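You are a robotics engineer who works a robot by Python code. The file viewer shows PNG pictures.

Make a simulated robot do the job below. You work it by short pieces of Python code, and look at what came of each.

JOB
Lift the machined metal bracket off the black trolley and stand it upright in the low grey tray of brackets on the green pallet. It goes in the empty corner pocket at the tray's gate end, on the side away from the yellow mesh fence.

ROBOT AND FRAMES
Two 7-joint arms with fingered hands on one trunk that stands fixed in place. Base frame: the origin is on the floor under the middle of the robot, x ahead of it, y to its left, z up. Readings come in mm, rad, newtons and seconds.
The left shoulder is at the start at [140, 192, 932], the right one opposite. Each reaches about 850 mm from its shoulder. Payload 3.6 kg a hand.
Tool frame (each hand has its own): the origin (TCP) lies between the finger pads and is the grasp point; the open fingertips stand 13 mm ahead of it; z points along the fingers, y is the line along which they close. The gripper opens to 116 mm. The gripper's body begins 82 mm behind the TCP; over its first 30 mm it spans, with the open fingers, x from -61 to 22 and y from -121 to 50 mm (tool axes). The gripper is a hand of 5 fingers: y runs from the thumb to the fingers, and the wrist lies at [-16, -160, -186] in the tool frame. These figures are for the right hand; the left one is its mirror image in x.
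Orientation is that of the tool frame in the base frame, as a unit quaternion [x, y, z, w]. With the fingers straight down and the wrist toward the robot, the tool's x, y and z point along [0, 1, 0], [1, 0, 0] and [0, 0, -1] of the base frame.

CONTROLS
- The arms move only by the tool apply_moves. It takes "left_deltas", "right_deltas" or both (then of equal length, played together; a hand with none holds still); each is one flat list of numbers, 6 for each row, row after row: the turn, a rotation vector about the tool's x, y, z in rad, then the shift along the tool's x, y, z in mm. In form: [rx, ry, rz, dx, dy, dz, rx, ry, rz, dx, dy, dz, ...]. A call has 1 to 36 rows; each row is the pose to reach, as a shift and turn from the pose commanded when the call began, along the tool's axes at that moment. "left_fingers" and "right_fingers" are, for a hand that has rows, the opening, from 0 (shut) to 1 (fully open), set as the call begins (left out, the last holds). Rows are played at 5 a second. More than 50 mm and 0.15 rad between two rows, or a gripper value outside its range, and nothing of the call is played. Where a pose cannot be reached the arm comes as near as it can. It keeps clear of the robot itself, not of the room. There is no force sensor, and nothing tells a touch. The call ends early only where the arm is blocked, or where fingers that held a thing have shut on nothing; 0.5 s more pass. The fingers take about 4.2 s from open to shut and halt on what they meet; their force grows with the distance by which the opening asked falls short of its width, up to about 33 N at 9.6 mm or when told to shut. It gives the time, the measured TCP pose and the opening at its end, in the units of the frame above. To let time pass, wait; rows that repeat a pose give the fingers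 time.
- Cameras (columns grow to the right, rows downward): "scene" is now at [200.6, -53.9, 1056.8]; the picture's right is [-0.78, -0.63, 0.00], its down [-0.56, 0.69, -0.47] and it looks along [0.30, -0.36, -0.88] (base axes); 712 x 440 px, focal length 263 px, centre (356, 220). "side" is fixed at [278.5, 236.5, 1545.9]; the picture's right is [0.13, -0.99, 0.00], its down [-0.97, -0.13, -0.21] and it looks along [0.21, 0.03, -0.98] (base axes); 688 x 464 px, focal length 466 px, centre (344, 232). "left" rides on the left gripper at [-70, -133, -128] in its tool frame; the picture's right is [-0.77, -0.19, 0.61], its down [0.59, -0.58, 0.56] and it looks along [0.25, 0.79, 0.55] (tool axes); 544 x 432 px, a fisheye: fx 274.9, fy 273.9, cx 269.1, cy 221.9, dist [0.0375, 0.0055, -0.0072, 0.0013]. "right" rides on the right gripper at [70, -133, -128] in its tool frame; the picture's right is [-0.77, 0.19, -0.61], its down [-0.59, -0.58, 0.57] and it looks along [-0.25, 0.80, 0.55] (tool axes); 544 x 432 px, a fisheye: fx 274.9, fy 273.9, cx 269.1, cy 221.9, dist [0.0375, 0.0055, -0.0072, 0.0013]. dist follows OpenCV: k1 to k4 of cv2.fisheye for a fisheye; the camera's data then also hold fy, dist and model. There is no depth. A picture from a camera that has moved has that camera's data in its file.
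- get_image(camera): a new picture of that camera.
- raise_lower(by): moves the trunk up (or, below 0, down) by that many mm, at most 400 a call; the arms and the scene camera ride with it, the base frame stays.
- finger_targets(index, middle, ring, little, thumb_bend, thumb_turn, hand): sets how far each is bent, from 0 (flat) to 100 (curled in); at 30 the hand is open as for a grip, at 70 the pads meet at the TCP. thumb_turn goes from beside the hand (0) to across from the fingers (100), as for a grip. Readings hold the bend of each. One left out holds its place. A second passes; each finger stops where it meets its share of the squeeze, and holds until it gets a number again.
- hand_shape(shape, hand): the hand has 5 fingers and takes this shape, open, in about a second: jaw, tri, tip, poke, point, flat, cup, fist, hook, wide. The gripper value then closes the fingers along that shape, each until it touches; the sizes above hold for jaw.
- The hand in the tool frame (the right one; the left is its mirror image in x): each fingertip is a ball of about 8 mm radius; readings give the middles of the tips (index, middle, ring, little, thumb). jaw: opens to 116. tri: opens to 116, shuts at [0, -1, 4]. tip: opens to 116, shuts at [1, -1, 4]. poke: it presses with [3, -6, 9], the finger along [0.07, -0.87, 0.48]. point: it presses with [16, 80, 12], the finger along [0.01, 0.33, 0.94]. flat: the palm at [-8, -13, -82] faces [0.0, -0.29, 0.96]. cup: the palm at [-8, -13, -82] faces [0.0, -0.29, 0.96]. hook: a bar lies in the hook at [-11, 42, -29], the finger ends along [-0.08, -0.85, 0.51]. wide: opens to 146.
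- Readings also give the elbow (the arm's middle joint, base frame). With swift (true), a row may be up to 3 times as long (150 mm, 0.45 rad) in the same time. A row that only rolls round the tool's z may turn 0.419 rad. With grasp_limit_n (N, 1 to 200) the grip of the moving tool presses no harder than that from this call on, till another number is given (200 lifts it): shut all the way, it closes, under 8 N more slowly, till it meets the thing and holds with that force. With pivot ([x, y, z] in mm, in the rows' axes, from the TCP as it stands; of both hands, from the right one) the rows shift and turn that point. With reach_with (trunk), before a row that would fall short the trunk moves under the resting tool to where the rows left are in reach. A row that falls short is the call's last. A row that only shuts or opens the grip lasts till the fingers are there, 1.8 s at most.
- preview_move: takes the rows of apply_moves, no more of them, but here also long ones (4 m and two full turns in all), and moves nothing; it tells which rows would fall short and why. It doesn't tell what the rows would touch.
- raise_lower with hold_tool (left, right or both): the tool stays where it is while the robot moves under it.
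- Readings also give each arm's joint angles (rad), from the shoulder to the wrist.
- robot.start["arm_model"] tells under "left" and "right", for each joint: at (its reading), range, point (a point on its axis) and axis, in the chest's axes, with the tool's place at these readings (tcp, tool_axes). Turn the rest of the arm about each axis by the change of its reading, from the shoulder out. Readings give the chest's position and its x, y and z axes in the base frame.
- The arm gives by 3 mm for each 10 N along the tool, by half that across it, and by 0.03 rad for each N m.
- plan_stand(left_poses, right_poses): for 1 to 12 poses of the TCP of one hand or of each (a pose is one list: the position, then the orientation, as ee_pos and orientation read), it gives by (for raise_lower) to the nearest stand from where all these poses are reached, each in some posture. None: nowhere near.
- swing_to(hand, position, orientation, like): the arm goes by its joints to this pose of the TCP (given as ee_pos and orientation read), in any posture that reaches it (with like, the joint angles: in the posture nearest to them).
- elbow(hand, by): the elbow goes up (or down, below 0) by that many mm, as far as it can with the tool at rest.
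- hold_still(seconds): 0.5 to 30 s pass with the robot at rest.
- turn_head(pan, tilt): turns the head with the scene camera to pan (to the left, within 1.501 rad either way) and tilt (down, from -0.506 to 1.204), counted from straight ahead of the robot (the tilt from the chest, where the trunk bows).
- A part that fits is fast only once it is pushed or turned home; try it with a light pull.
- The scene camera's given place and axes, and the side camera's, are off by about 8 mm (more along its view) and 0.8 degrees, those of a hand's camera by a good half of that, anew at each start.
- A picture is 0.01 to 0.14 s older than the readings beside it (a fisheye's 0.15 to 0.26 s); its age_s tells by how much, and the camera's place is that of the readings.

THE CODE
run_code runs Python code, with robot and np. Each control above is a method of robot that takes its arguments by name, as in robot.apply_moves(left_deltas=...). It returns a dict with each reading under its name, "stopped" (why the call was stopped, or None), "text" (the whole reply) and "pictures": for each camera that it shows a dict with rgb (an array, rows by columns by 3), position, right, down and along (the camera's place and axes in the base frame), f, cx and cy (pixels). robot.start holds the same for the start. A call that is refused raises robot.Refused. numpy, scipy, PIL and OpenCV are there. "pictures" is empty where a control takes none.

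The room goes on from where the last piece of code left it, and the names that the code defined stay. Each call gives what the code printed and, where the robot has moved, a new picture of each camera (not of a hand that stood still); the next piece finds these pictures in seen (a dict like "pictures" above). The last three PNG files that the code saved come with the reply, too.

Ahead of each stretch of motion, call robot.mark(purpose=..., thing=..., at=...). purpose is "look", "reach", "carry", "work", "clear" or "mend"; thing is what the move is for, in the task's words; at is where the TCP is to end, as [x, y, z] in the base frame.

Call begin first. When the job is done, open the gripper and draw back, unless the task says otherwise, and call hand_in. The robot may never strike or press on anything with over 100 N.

Request:
begin()

```text
The code runs in /workdir/runs/start0.
time: 0.0
left_ee_pos: [587.7, 111.8, 645.7]
left_orientation: [0.707, 0.708, 0.0, 0.001]
left_gripper_width: 116.2
left_shape: jaw
left_bend: [30.0, 30.0, 30.0, 30.0, 30.0, 98.0]
left_fingertips: [[-9.8, 66.5, 4.6], [10.1, 66.6, 4.7], [28.5, 66.1, 0.5], [43.8, 66.2, -19.5], [-0.3, -67.0, 3.7]]
left_joint angles: [0.609, 0.227, -0.168, 2.255, -0.052, -1.644, 0.372]
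left_elbow: [239.0, 234.8, 641.9]
right_ee_pos: [373.6, -324.7, 552.1]
right_orientation: [0.707, 0.707, 0.001, -0.001]
right_gripper_width: 116.0
right_shape: jaw
right_bend: [30.0, 30.0, 30.0, 30.0, 30.0, 98.0]
right_fingertips: [[9.2, 65.5, 4.5], [-10.1, 66.1, 5.1], [-27.4, 65.8, -0.2], [-42.9, 65.7, -19.9], [-0.2, -67.8, 4.3]]
right_joint angles: [-0.541, 0.756, 0.222, 2.419, 0.375, -0.656, 0.476]
right_elbow: [-64.2, -402.2, 796.7]
trunk travel left (down, up): [-132.0, 630.0]
chest position: [109.4, -0.5, 938.9]
chest axes: [[0.9314, 0.0001, -0.3641], [0.0, 1.0, 0.0002], [0.3641, -0.0002, 0.9314]]
head pan, tilt: [-0.888, 1.082]
at 0 s; pictures: scene, right, left, side
```

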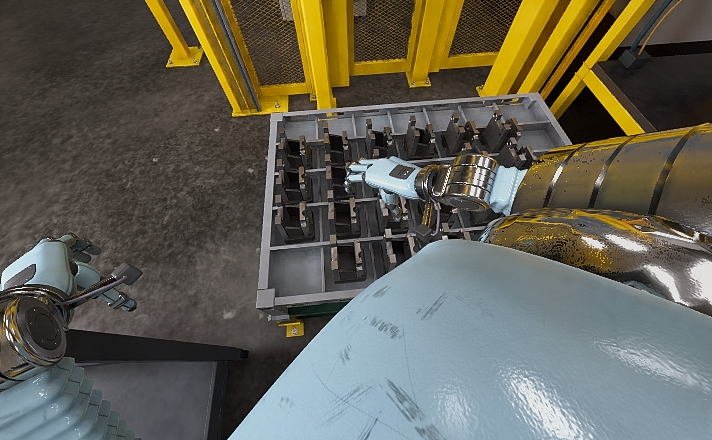

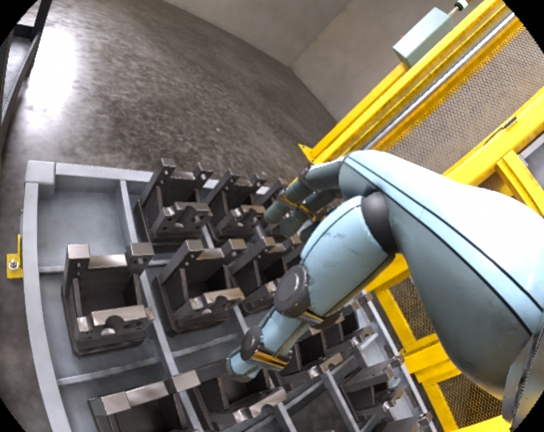

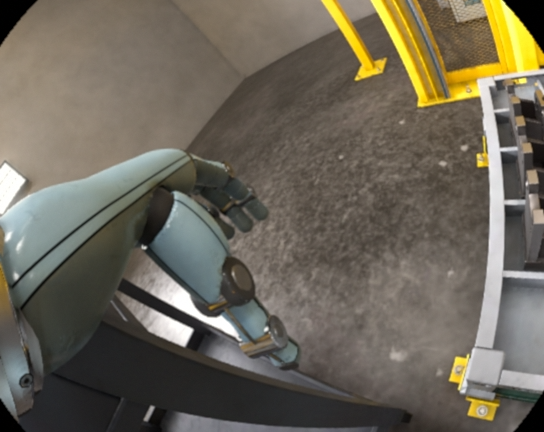

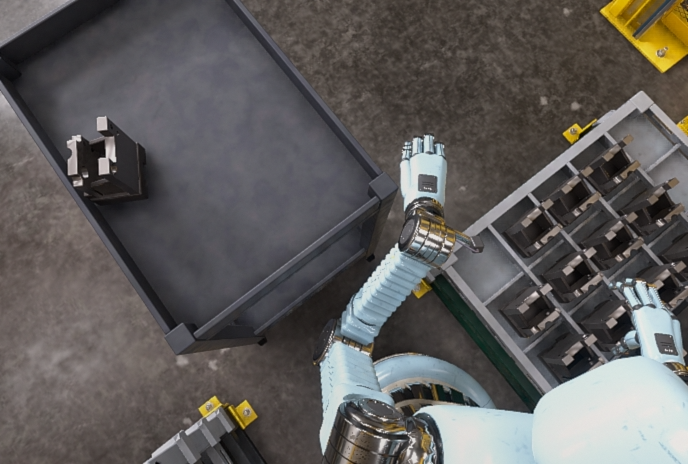

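```python
import cv2, json
from PIL import Image
P=robot.start['pictures']
for k,v in P.items():
    print(k,{a:(np.round(b,4).tolist() if a!='rgb' and not isinstance(b,str) else (b if isinstance(b,str) else b.shape)) for a,b in v.items()})
print({k:v for k,v in robot.start.items() if k not in('pictures','text')})
def save(img,name,box=None,s=2):
    if box: img=img[box[1]:box[3],box[0]:box[2]]
    Image.fromarray(cv2.resize(np.ascontiguousarray(img),None,fx=s,fy=s,interpolation=cv2.INTER_CUBIC)).save(name)
save(P['side']['rgb'],'side.png')
save(P['scene']['rgb'],'scene.png')
save(P['side']['rgb'],'br.png',(40,90,180,230),7)
```

```text
scene {'position': [200.6, -53.9, 1056.8], 'right': [-0.7763, -0.6304, 0.0001], 'down': [-0.557, 0.6858, -0.4684], 'along': [0.2952, -0.3637, -0.8835], 'f': 262.7, 'cx': 356.0, 'cy': 220.0, 'age_s': 0.039, 'rgb': (440, 712, 3)}
right {'position': [241.0, -256.6, 680.6], 'right': [0.1883, -0.7702, 0.6093], 'down': [-0.5767, -0.5889, -0.5662], 'along': [0.795, -0.2448, -0.555], 'f': 274.9, 'cx': 269.1, 'cy': 221.9, 'fy': 273.9, 'dist': [0.0375, 0.0055, -0.0072, 0.0013], 'model': 'fisheye', 'age_s': 0.188, 'rgb': (432, 544, 3)}
left {'position': [455.1, 41.6, 774.6], 'right': [-0.1876, -0.7689, -0.6113], 'down': [-0.5775, 0.5898, -0.5646], 'along': [0.7946, 0.2472, -0.5546], 'f': 274.9, 'cx': 269.1, 'cy': 221.9, 'fy': 273.9, 'dist': [0.0375, 0.0055, -0.0072, 0.0013], 'model': 'fisheye', 'age_s': 0.219, 'rgb': (432, 544, 3)}
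side {'position': [278.5, 236.5, 1545.9], 'right': [0.1316, -0.9913, 0.0], 'down': [-0.9696, -0.1287, -0.2081], 'along': [0.2063, 0.0274, -0.9781], 'f': 466.0, 'cx': 344.0, 'cy': 232.0, 'age_s': 0.055, 'rgb': (464, 688, 3)}
{'stopped': None, 'time': 0.0, 'left_ee_pos': [587.7, 111.8, 645.7], 'left_orientation': [0.707, 0.708, 0.0, 0.001], 'left_gripper_width': 116.2, 'left_shape': 'jaw', 'left_bend': [30.0, 30.0, 30.0, 30.0, 30.0, 98.0], 'left_fingertips': [[-9.8, 66.5, 4.6], [10.1, 66.6, 4.7], [28.5, 66.1, 0.5], [43.8, 66.2, -19.5], [-0.3, -67.0, 3.7]], 'left_joint angles': [0.609, 0.227, -0.168, 2.255, -0.052, -1.644, 0.372], 'left_elbow': [239.0, 234.8, 641.9], 'right_ee_pos': [373.6, -324.7, 552.1], 'right_orientation': [0.707, 0.707, 0.001, -0.001], 'right_gripper_width': 116.0, 'right_shape': 'jaw', 'right_bend': [30.0, 30.0, 30.0, 30.0, 30.0, 98.0], 'right_fingertips': [[9.2, 65.5, 4.5], [-10.1, 66.1, 5.1], [-27.4, 65.8, -0.2], [-42.9, 65.7, -19.9], [-0.2, -67.8, 4.3]], 'right_joint angles': [-0.541, 0.756, 0.222, 2.419, 0.375, -0.656, 0.476], 'right_elbow': [-64.2, -402.2, 796.7], 'trunk travel left (down, up)': [-132.0, 630.0], 'chest position': [109.4, -0.5, 938.9], 'chest axes': [[0.9314, 0.0001, -0.3641], [0.0, 1.0, 0.0002], [0.3641, -0.0002, 0.9314]], 'head pan, tilt': [-0.888, 1.082], 'arm_model': {'left': {'at': [0.60929, 0.22602, -0.1672, 2.25566, -0.05236, -1.64375, 0.37193], 'range': [[-1.15192, 2.96706], [-0.40143, 2.56563], [-2.56563, 2.56563], [0.03491, 2.51327], [-2.86234, 2.86234], [-2.00713, 2.00713], [-3.00197, 3.00197]], 'point': [[19.7, 124.8, 0.0], [31.2, 191.7, 3.5], [84.6, 207.7, -71.7], [232.7, 235.5, -232.5], [284.3, 199.9, -158.9], [335.1, 128.9, 16.4], [386.6, 128.9, -3.0]], 'axis': [[0.0, -0.9554, -0.2954], [0.8199, -0.1691, 0.547], [-0.571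, -0.1709, 0.803], [-0.1782, -0.929, -0.3244], [-0.2595, 0.3624, -0.8952], [-0.1282, -0.9316, -0.34], [-0.9357, 0.0, 0.3528]], 'slides': [False, False, False, False, False, False, False], 'tcp': [552.1, 112.7, -98.9], 'tool_axes': [[0.0, 1.0, -0.0001], [0.9314, 0.0, 0.364], [0.364, -0.0001, -0.9314]]}, 'right': {'at': [-0.54158, 0.7559, 0.22201, 2.41955, 0.37455, -0.65607, 0.47578], 'range': [[-1.15192, 2.96706], [-0.40143, 2.56563], [-2.56563, 2.56563], [0.03491, 2.51327], [-2.86234, 2.86234], [-2.00713, 2.00713], [-3.00197, 3.00197]], 'point': [[19.7, -124.4, 0.1], [9.3, -191.6, 2.8], [-34.0, -252.2, -53.8], [-109.2, -402.9, -195.9], [-12.8, -396.5, -194.1], [169.9, -341.8, -149.4], [221.3, -341.8, -168.8]], 'axis': [[-0.0002, -0.9553, 0.2957], [-0.8571, 0.1525, 0.4921], [-0.4627, -0.648, -0.605], [0.0323, -0.6943, 0.7189], [0.9327, 0.2794, 0.2279], [0.1615, -0.8888, 0.4288], [0.9358, -0.0001, -0.3526]], 'slides': [False, False, False, False, False, False, False], 'tcp': [386.8, -325.6, -264.7], 'tool_axes': [[0.0001, 1.0, -0.0002], [0.9314, 0.0, 0.3641], [0.3641, -0.0002, -0.9314]]}}}
at 0 s; pictures: side.png, scene.png, br.png
```

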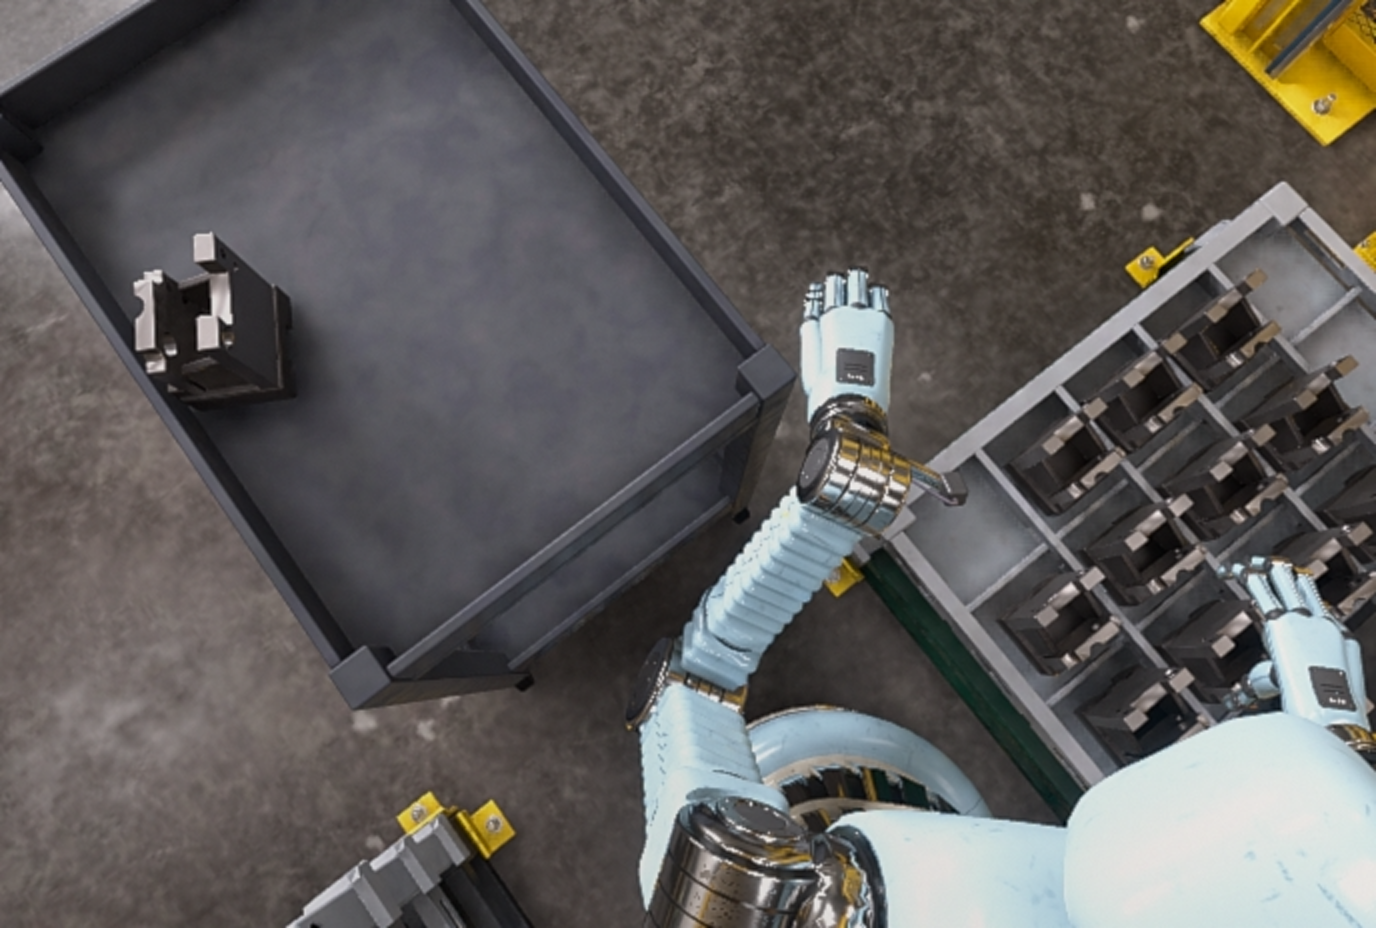

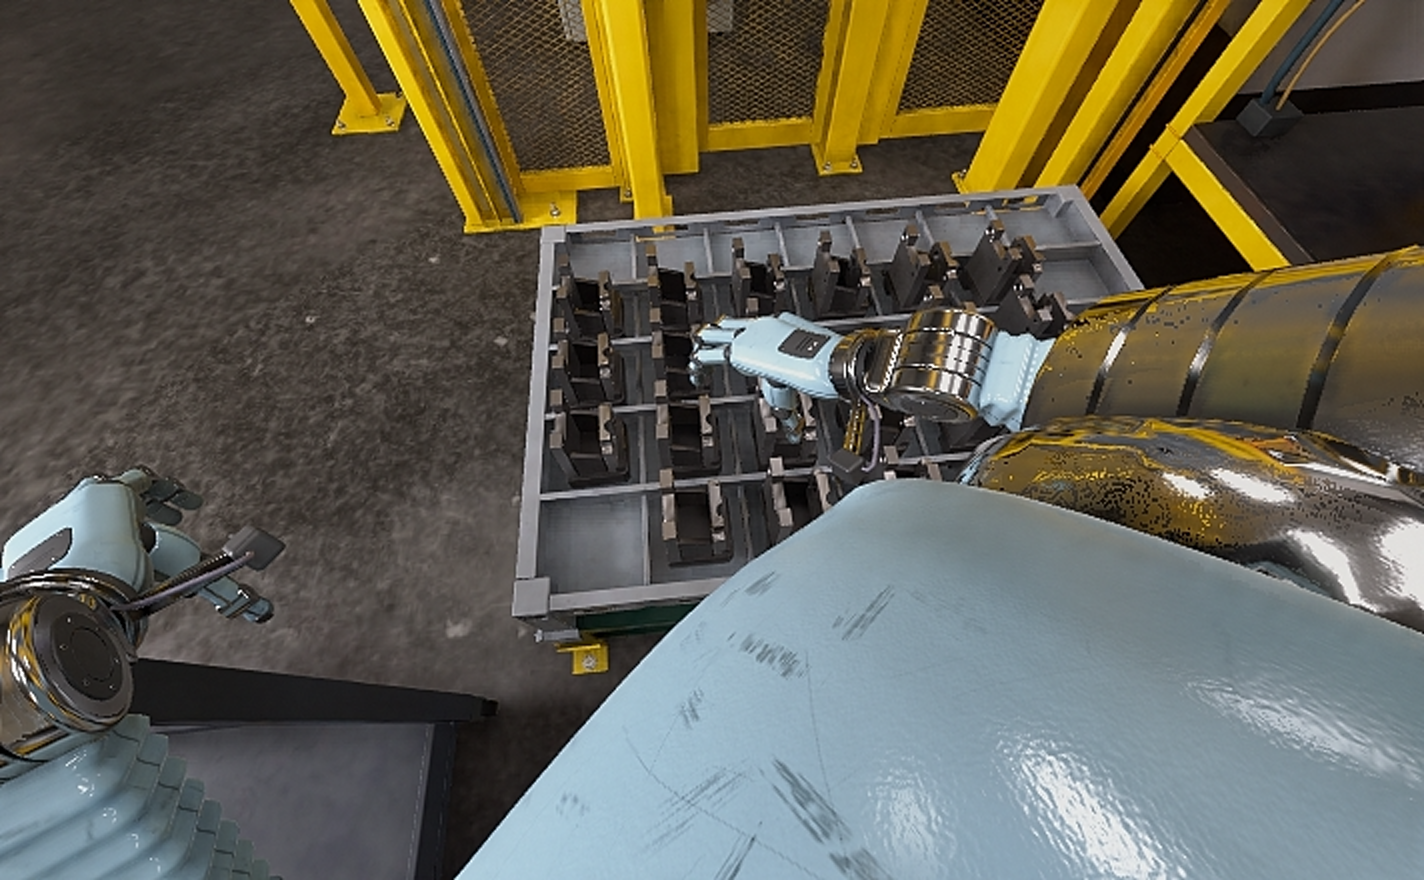

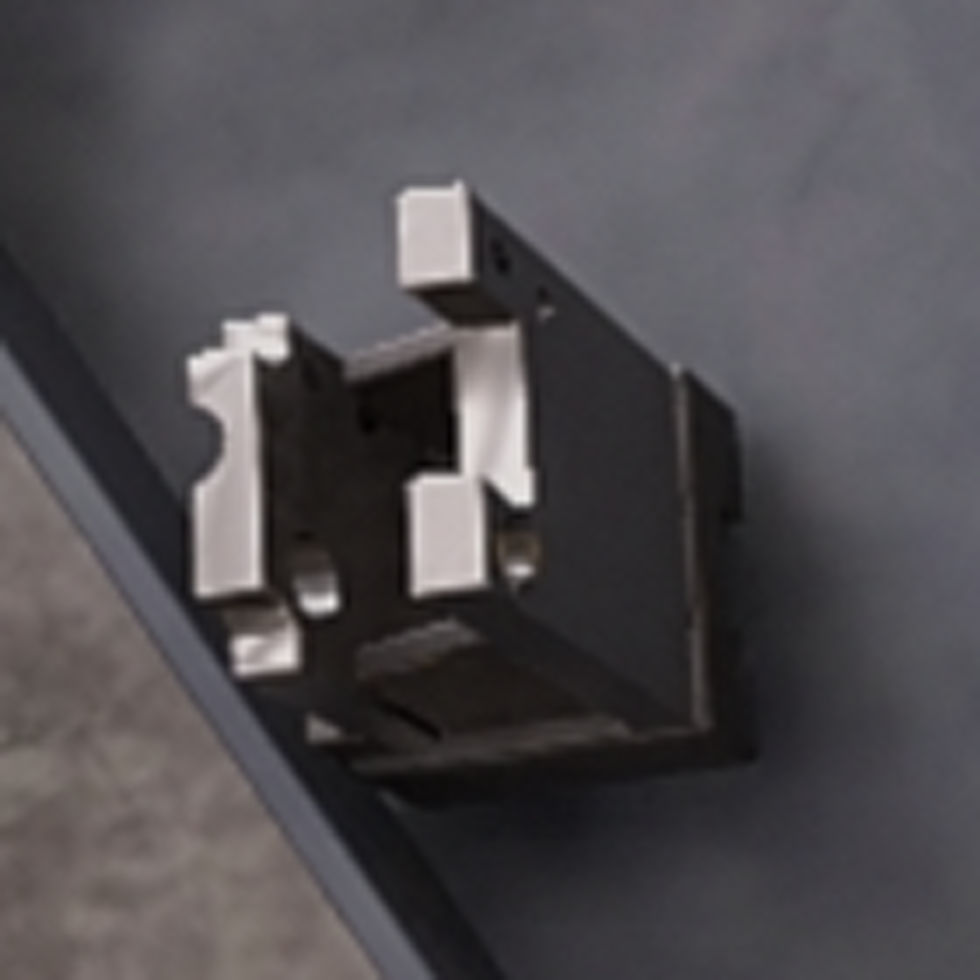

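```python
from scipy.spatial.transform import Rotation as Rot
def axes(c): return np.array([c['right'],c['down'],c['along']],float).T
def ray(c,u,v):
    if c.get('model')=='fisheye':
        K=np.array([[c['f'],0,c['cx']],[0,c['fy'],c['cy']],[0,0,1.]])
        x=(u-c['cx'])/c['f'];y=(v-c['cy'])/c['fy'];td=np.hypot(x,y);t=td;k=c['dist']
        for i in range(30): t=td/(1+k[0]*t**2+k[1]*t**4+k[2]*t**6+k[3]*t**8)
        d=np.array([np.sin(t)*x/td,np.sin(t)*y/td,np.cos(t)])
    else: d=np.array([(u-c['cx'])/c['f'],(v-c['cy'])/c['f'],1.])
    d=axes(c)@d
    return np.array(c['position'],float),d/np.linalg.norm(d)
def proj(c,p):
    q=(np.atleast_2d(np.array(p,float))-np.array(c['position']))@axes(c)
    if c.get('model')=='fisheye':
        r=np.hypot(q[:,0],q[:,1]);t=np.arctan2(r,q[:,2]);k=c['dist']
        td=t*(1+k[0]*t**2+k[1]*t**4+k[2]*t**6+k[3]*t**8)
        return np.c_[c['cx']+c['f']*td*q[:,0]/r,c['cy']+c['fy']*td*q[:,1]/r]
    return np.c_[c['cx']+c['f']*q[:,0]/q[:,2],c['cy']+c['f']*q[:,1]/q[:,2]]
def onz(c,u,v,z):
    o,d=ray(c,u,v);return o+d*(z-o[2])/d[2]
def tri(obs):
    A=np.zeros((3,3));b=np.zeros(3);R=[]
    for c,u,v in obs:
        o,d=ray(c,u,v);M=np.eye(3)-np.outer(d,d);A+=M;b+=M@o;R.append((o,M))
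    p=np.linalg.solve(A,b)
    return np.round(p,1),[round(float(np.linalg.norm(M@(p-o))),1) for o,M in R]
S,D,Rr,L=P['scene'],P['side'],P['right'],P['left']
print('far corner',tri([(S,271,113.5),(D,642,91)]))
print('bolt',tri([(S,294.5,331),(D,418,288),(Rr,13,264),(L,481,409)]))
print('near corner post',tri([(S,266,297),(Rr,41,172),(L,485,366)]))
print('fence bolt',tri([(S,277.5,105.5),(D,662,52),(L,468,90)]))
save(S['rgb'],'a.png',(240,80,420,350),4)
save(D['rgb'],'b.png',(400,160,640,400),4)
save(Rr['rgb'],'c.png',(0,130,280,432),4)
```

```text
far corner (array([1111.4, -571.7,  239.5]), [1.7, 1.7])
bolt (array([442.8,  21.2,  13.5]), [9.7, 8.3, 6.9, 10.2])
near corner post (array([500.7,  -7.6, 299.1]), [8.0, 4.0, 5.8])
fence bolt (array([1444.8, -813.4,  -22.5]), [14.0, 5.8, 10.7])
at 0 s; pictures: a.png, b.png, c.png
```

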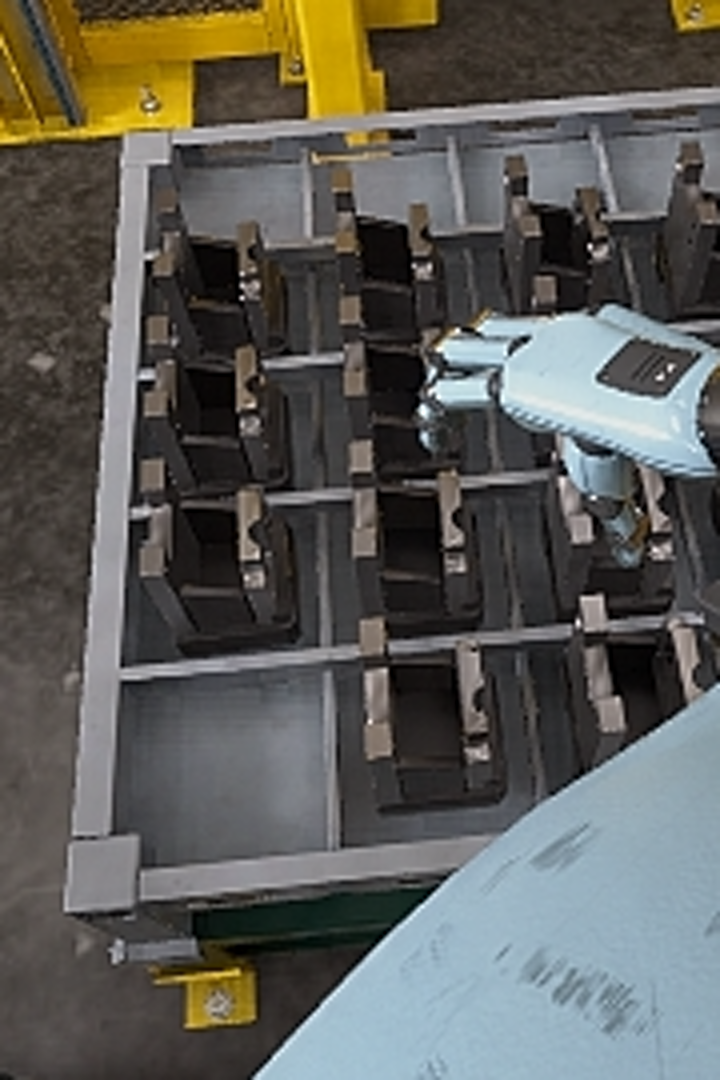

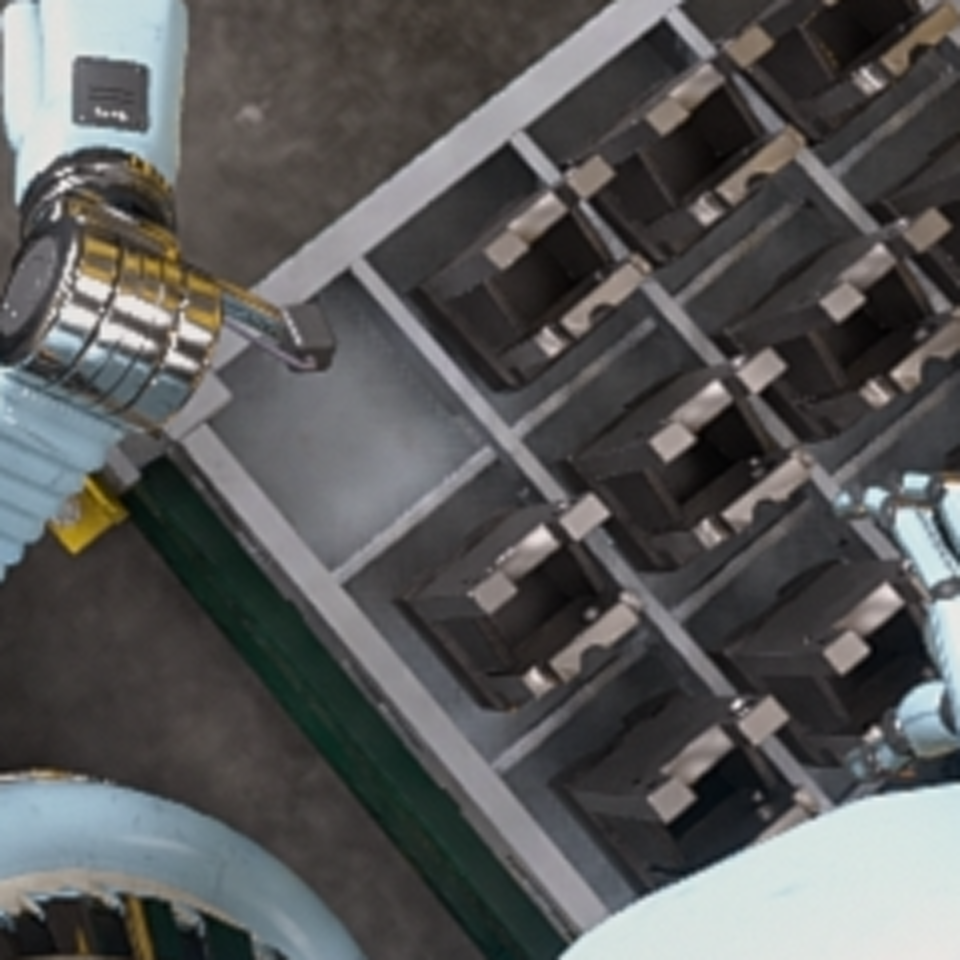

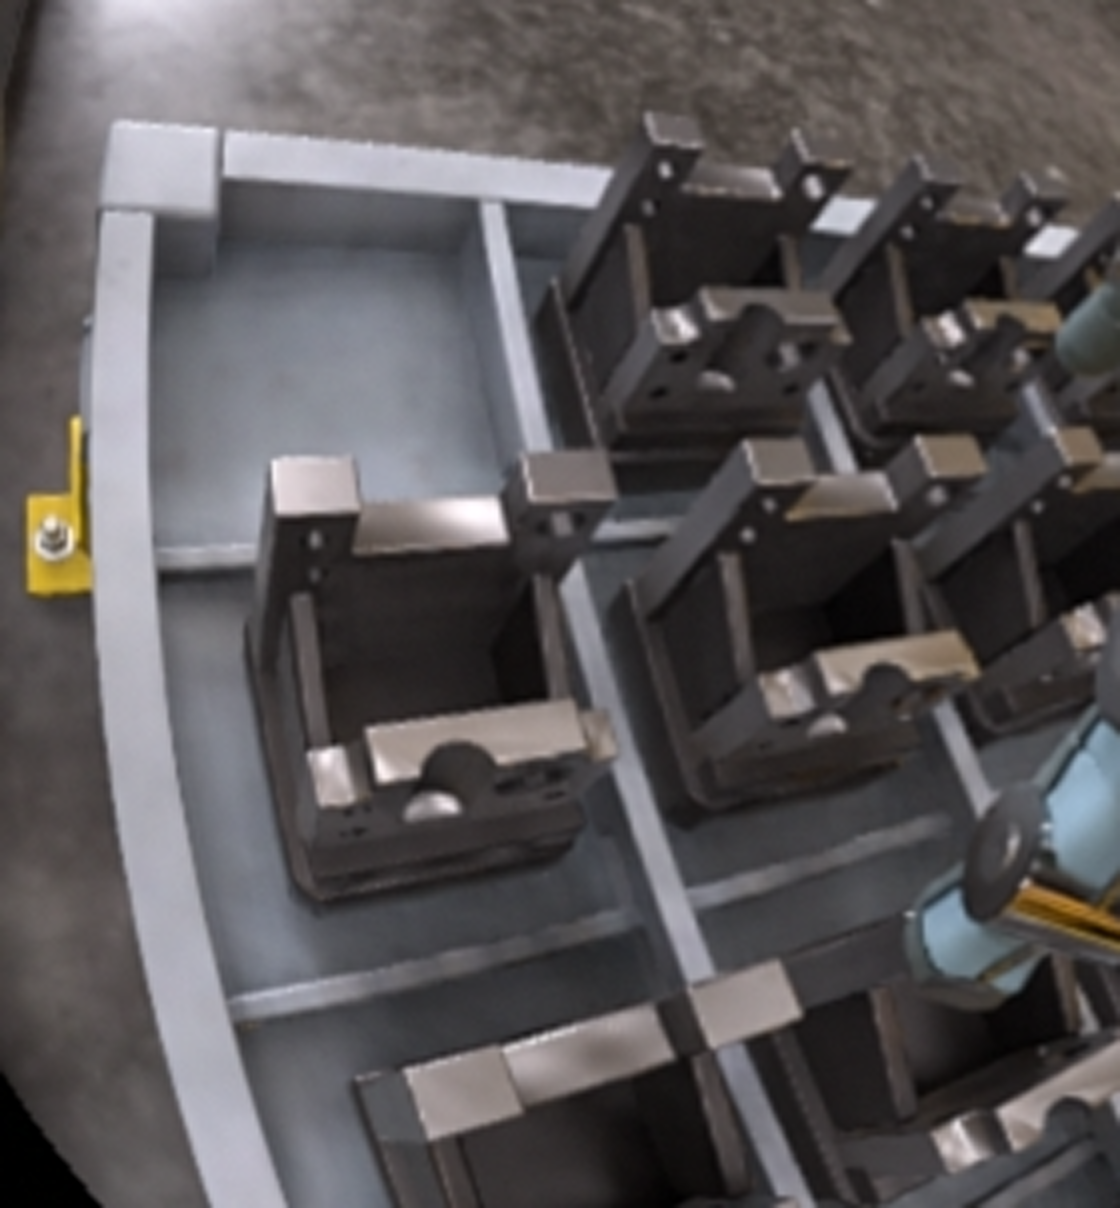

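```python
for z in (600,700,800,900): print(onz(D,105,165,z))
robot.mark(purpose="look",thing="machined metal bracket on the black trolley",at=robot.start['left_ee_pos'])
r=robot.turn_head(pan=0.85,tilt=0.45)
print(r['text'])
```

```text
[556.04258597 789.48465572 600.        ]
[526.70094457 731.02343828 700.        ]
[497.35930317 672.56222085 800.        ]
[468.01766178 614.10100341 900.        ]
time: 2.2
left_ee_pos: [587.7, 111.9, 645.7]
left_orientation: [0.707, 0.708, 0.0, 0.001]
left_gripper_width: 116.2
left_shape: jaw
left_bend: [30.0, 30.0, 30.0, 30.0, 30.0, 98.0]
left_fingertips: [[-9.8, 66.5, 4.6], [10.1, 66.6, 4.7], [28.5, 66.1, 0.5], [43.8, 66.2, -19.5], [-0.3, -67.0, 3.7]]
left_joint angles: [0.609, 0.227, -0.168, 2.255, -0.052, -1.644, 0.372]
left_elbow: [239.0, 234.8, 641.9]
right_ee_pos: [373.6, -324.7, 552.1]
right_orientation: [0.707, 0.707, 0.001, -0.001]
right_gripper_width: 116.0
right_shape: jaw
right_bend: [30.0, 30.0, 30.0, 30.0, 30.0, 98.0]
right_fingertips: [[9.2, 65.5, 4.5], [-10.1, 66.1, 5.1], [-27.4, 65.8, -0.2], [-42.9, 65.7, -19.9], [-0.2, -67.8, 4.3]]
right_joint angles: [-0.541, 0.756, 0.222, 2.419, 0.375, -0.656, 0.476]
right_elbow: [-64.2, -402.2, 796.7]
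trunk travel left (down, up): [-132.0, 630.0]
chest position: [109.4, -0.5, 938.9]
chest axes: [[0.9314, 0.0001, -0.3641], [0.0, 1.0, 0.0002], [0.3641, -0.0002, 0.9314]]
head pan, tilt: [0.848, 0.452]
at 2 s; pictures: scene, side
```

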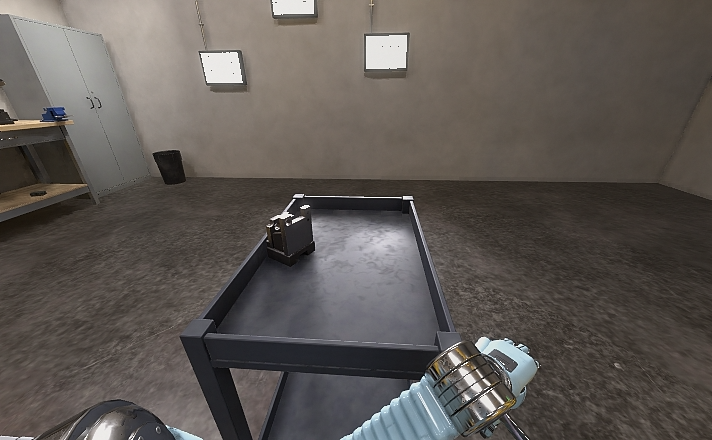

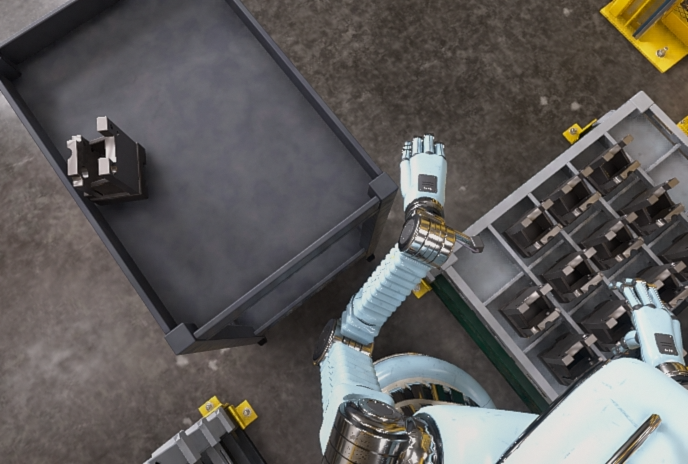

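```python
def avg(cam,n=6):
    L_=[robot.get_image(camera=cam)['pictures'][cam] for i in range(n)]
    c=dict(L_[-1]);c['rgb']=np.mean([x['rgb'].astype(float) for x in L_],0).round().astype(np.uint8);return c
S2=avg('scene');D2=avg('side');R2=avg('right');L2=avg('left')
print({a:b for a,b in S2.items() if a!='rgb'})
def gam(im,g=0.6): return (255*(im/255.)**g).astype(np.uint8)
def grid(img,name,box,s,step=10,g=0.7,pts=None,lines=None):
    im=gam(img,g)[box[1]:box[3],box[0]:box[2]]
    im=cv2.resize(np.ascontiguousarray(im),None,fx=s,fy=s,interpolation=cv2.INTER_CUBIC)
    f=lambda u,v:(int(round((u-box[0]+.5)*s-.5)),int(round((v-box[1]+.5)*s-.5)))
    for u in range((box[0]//step+1)*step,box[2],step):
        x=f(u,0)[0];cv2.line(im,(x,0),(x,8),(0,255,0),1);cv2.putText(im,str(u),(x-12,20),0,.4,(0,255,0),1)
    for v in range((box[1]//step+1)*step,box[3],step):
        y=f(0,v)[1];cv2.line(im,(0,y),(8,y),(0,255,0),1);cv2.putText(im,str(v),(10,y+4),0,.4,(0,255,0),1)
    if pts is not None:
        for u,v in pts: cv2.circle(im,f(u,v),3,(255,0,0),-1)
    if lines is not None:
        for ln in lines:
            for a,b in zip(ln[:-1],ln[1:]): cv2.line(im,f(*a),f(*b),(255,40,40),1,cv2.LINE_AA)
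    Image.fromarray(im).save(name)
grid(S2['rgb'],'a.png',(250,190,330,280),12)
grid(D2['rgb'],'b.png',(55,105,160,215),10)
grid(S2['rgb'],'c.png',(160,180,480,400),4,20)
```

```text
{'position': array([ 224. ,   75.8, 1112.5]), 'right': array([ 7.502e-01, -6.612e-01, -4.000e-04]), 'down': array([-0.2889, -0.3273, -0.8997]), 'along': array([ 0.5948,  0.6751, -0.4365]), 'f': 262.7, 'cx': 356.0, 'cy': 220.0, 'age_s': 0.027}
at 2 s; pictures: a.png, b.png, c.png
```

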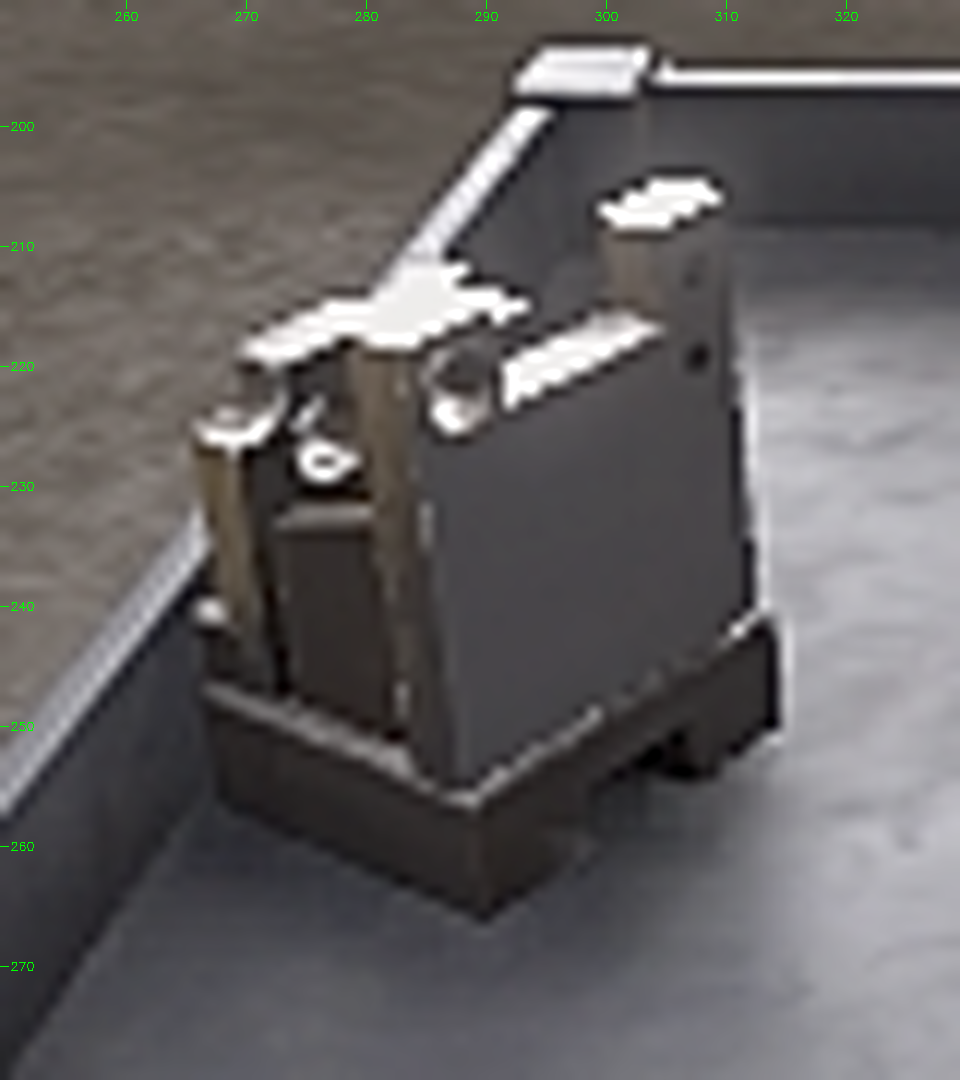

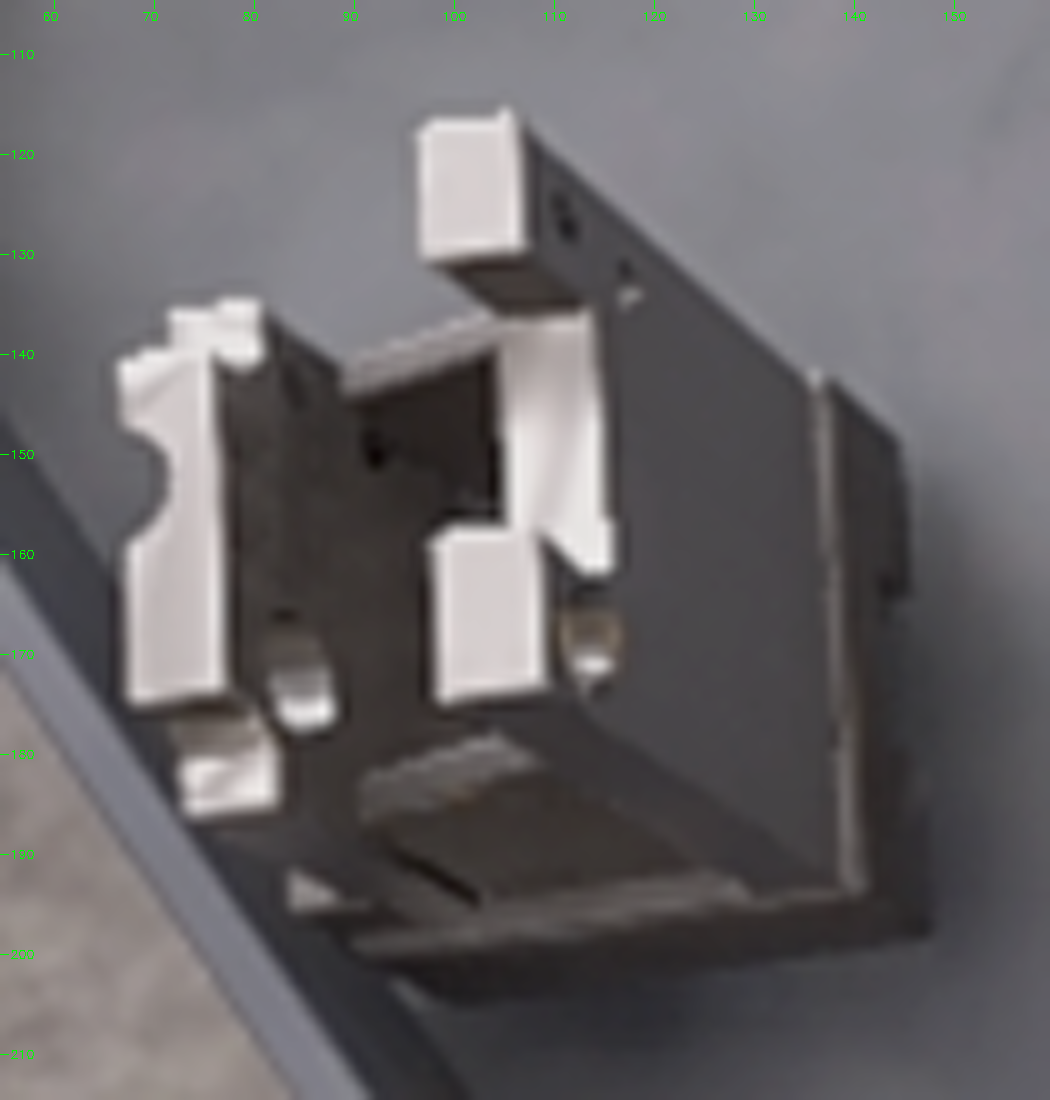

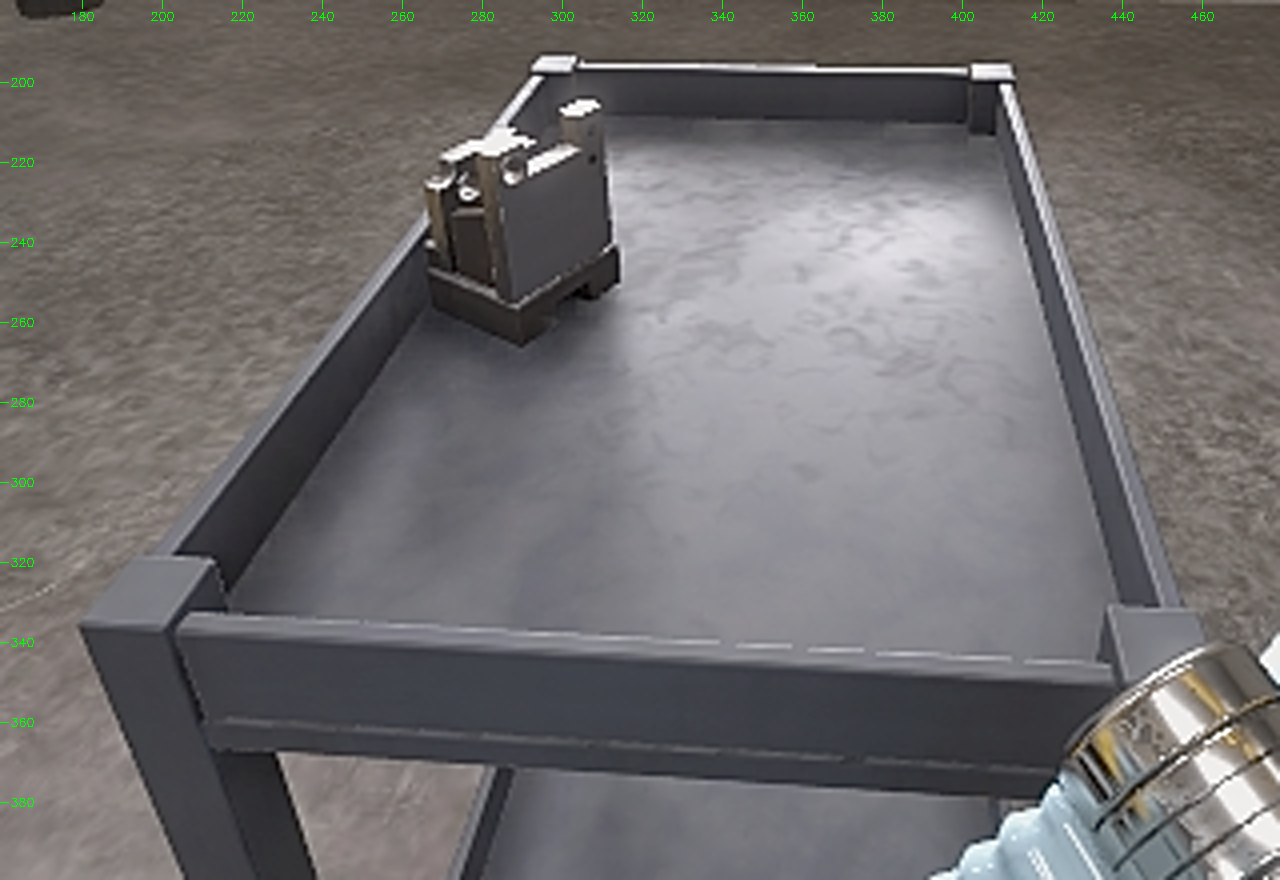

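```python
print('ear far',tri([(S2,304.6,206.2),(D2,101.7,123.2)]))
print('ear near corner',tri([(S2,283.6,218.5),(D2,109.3,173.6)]))
print('plate B corner',tri([(S2,269.6,218.6),(D2,67.5,175.2)]))
print('base corner top',tri([(S2,288.7,256.3),(D2,141,193.6)]))
print('base corner bot',tri([(S2,289.9,266.3),(D2,147.7,198)]))
print('base far top',tri([(S2,313.8,240.8),(D2,137,141.5)]))
print('trolley post',tri([(S2,179.7,336.2),(D2,165,335)]),tri([(S2,202.5,336.8),(D2,176,354)]),tri([(S2,436.8,331),(D2,369,183.5)]))
grid(D2['rgb'],'a.png',(150,160,410,370),5,10)
grid(D2['rgb'],'b.png',(430,190,610,370),6,10)
grid(S['rgb'],'c.png',(245,180,395,345),7,10)
```

```text
ear far (array([561.7, 678.6, 827.3]), [1.8, 1.8])
ear near corner (array([478.7, 644.9, 827.4]), [3.1, 3.1])
plate B corner (array([476. , 731.3, 796.9]), [4.0, 4.0])
base corner top (array([478.1, 641.2, 716.4]), [2.2, 2.2])
base corner bot (array([479. , 643.3, 682.3]), [1.9, 1.9])
base far top (array([579.6, 674.6, 710.6]), [1.9, 1.9])
trolley post (array([218.4, 548. , 707.2]), [12.1, 12.1]) (array([219.9, 514.5, 717.2]), [17.8, 17.8]) (array([542. , 226.3, 743.5]), [0.2, 0.2])
at 2 s; pictures: a.png, b.png, c.png
```

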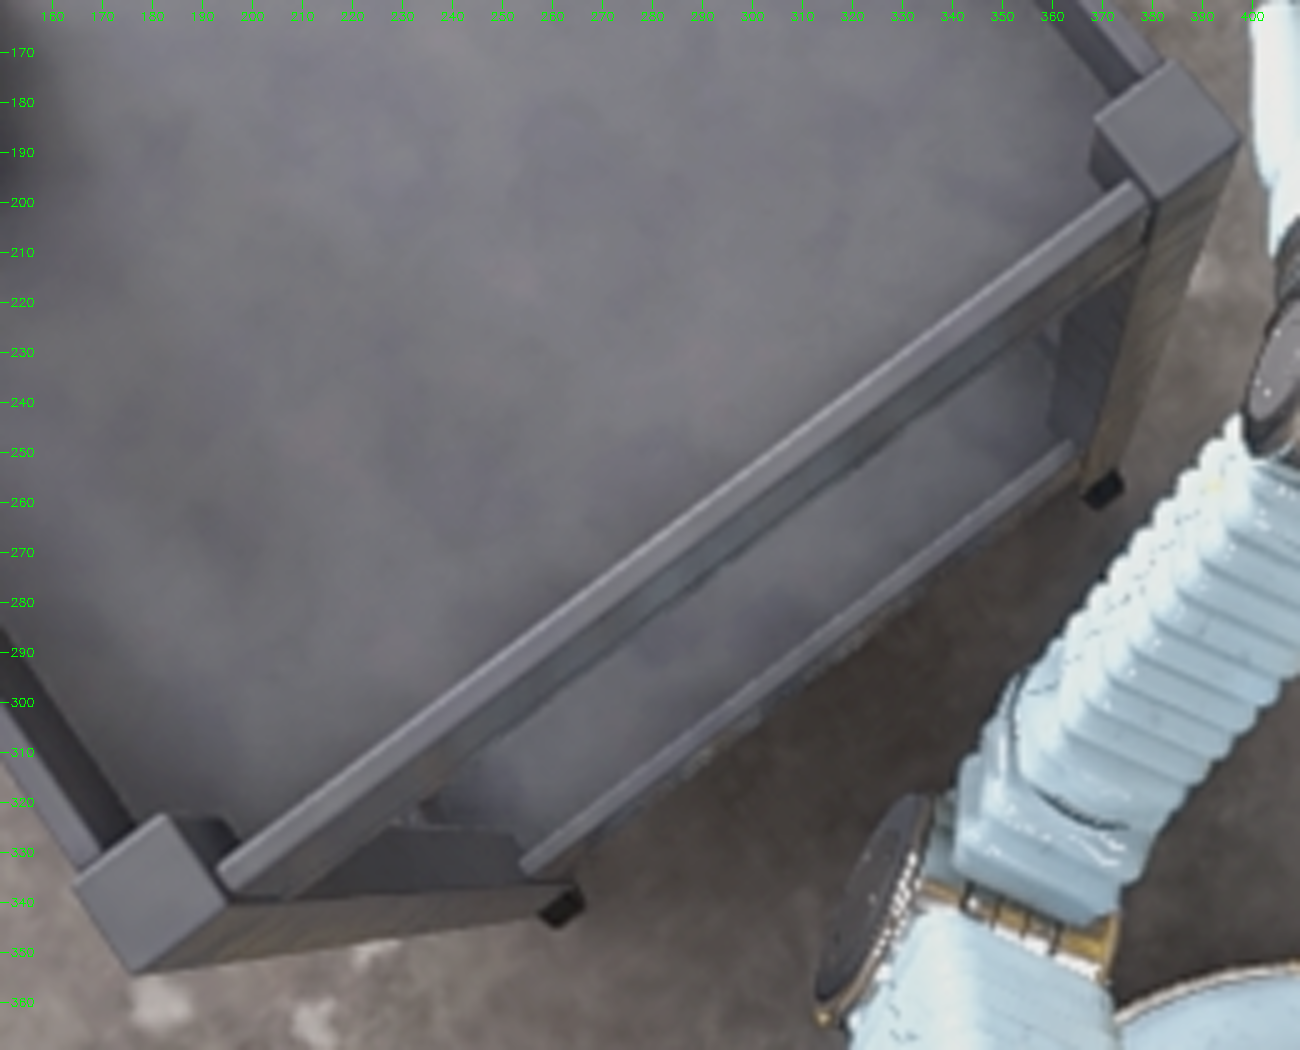

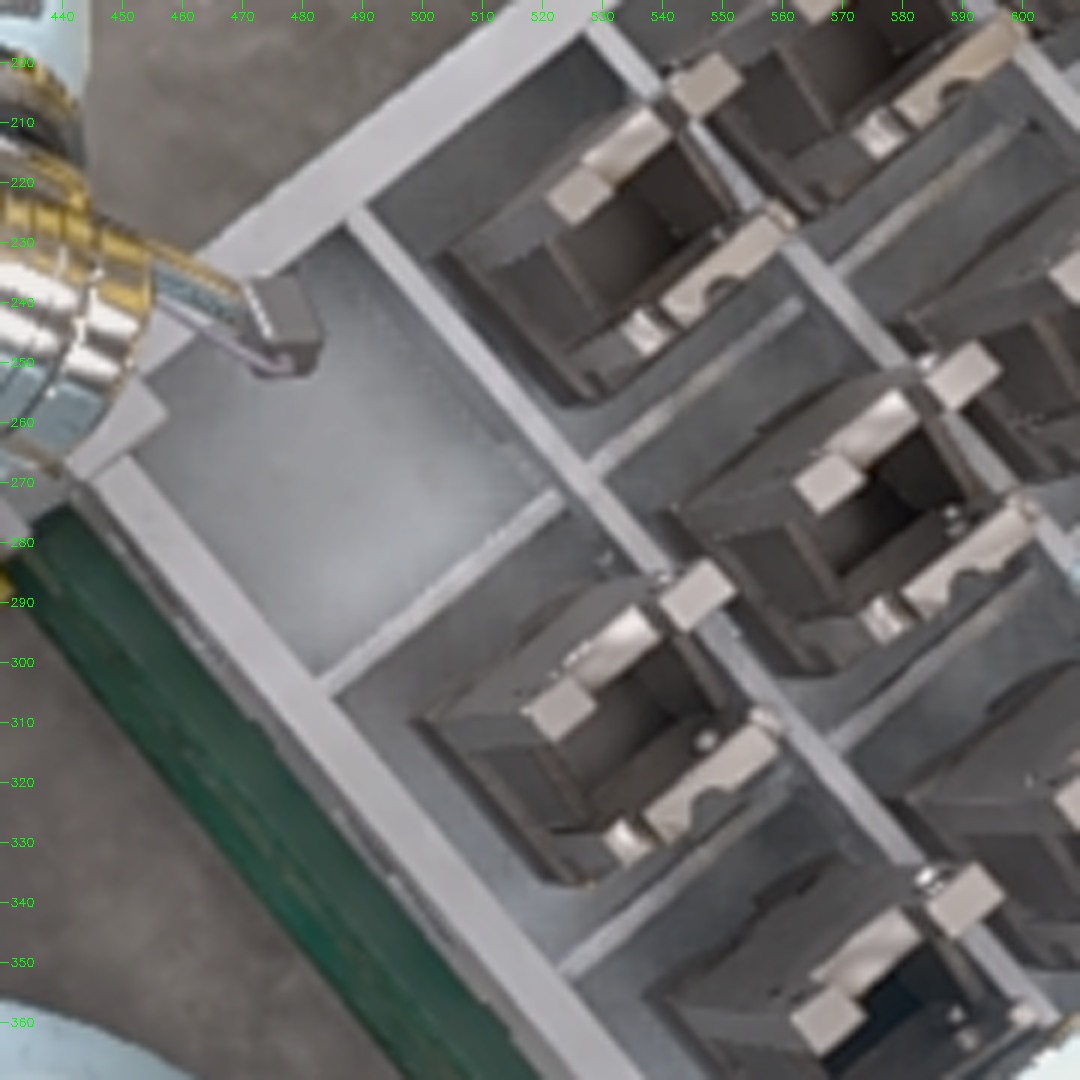

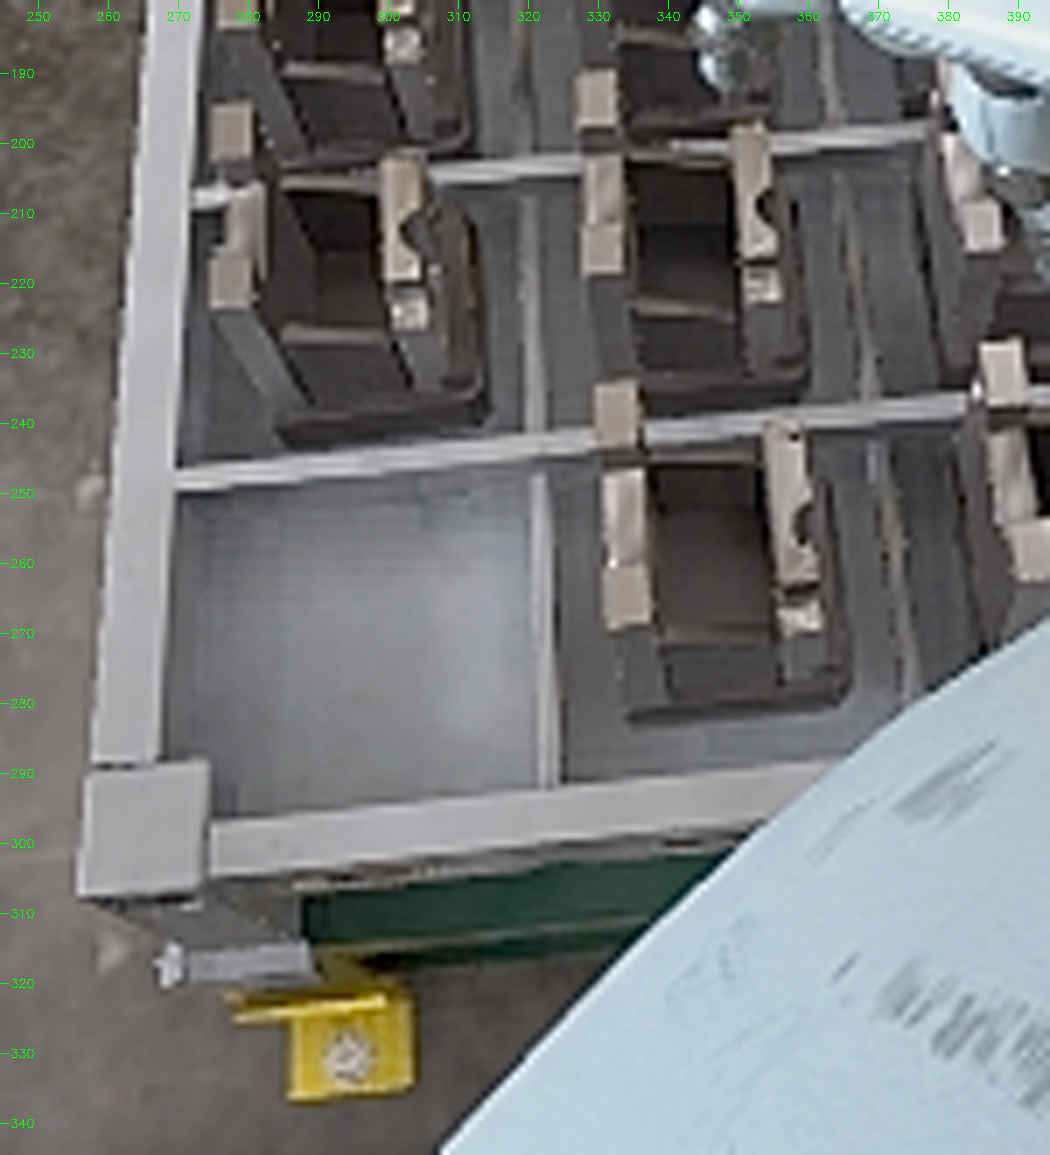

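```python
grid(R2['rgb'],'a.png',(0,145,230,400),5,10)
grid(L2['rgb'],'b.png',(384,230,544,432),5,10)
grid(D2['rgb'],'c.png',(540,20,688,200),6,10)
```

```text
at 2 s; pictures: a.png, b.png, c.png
```

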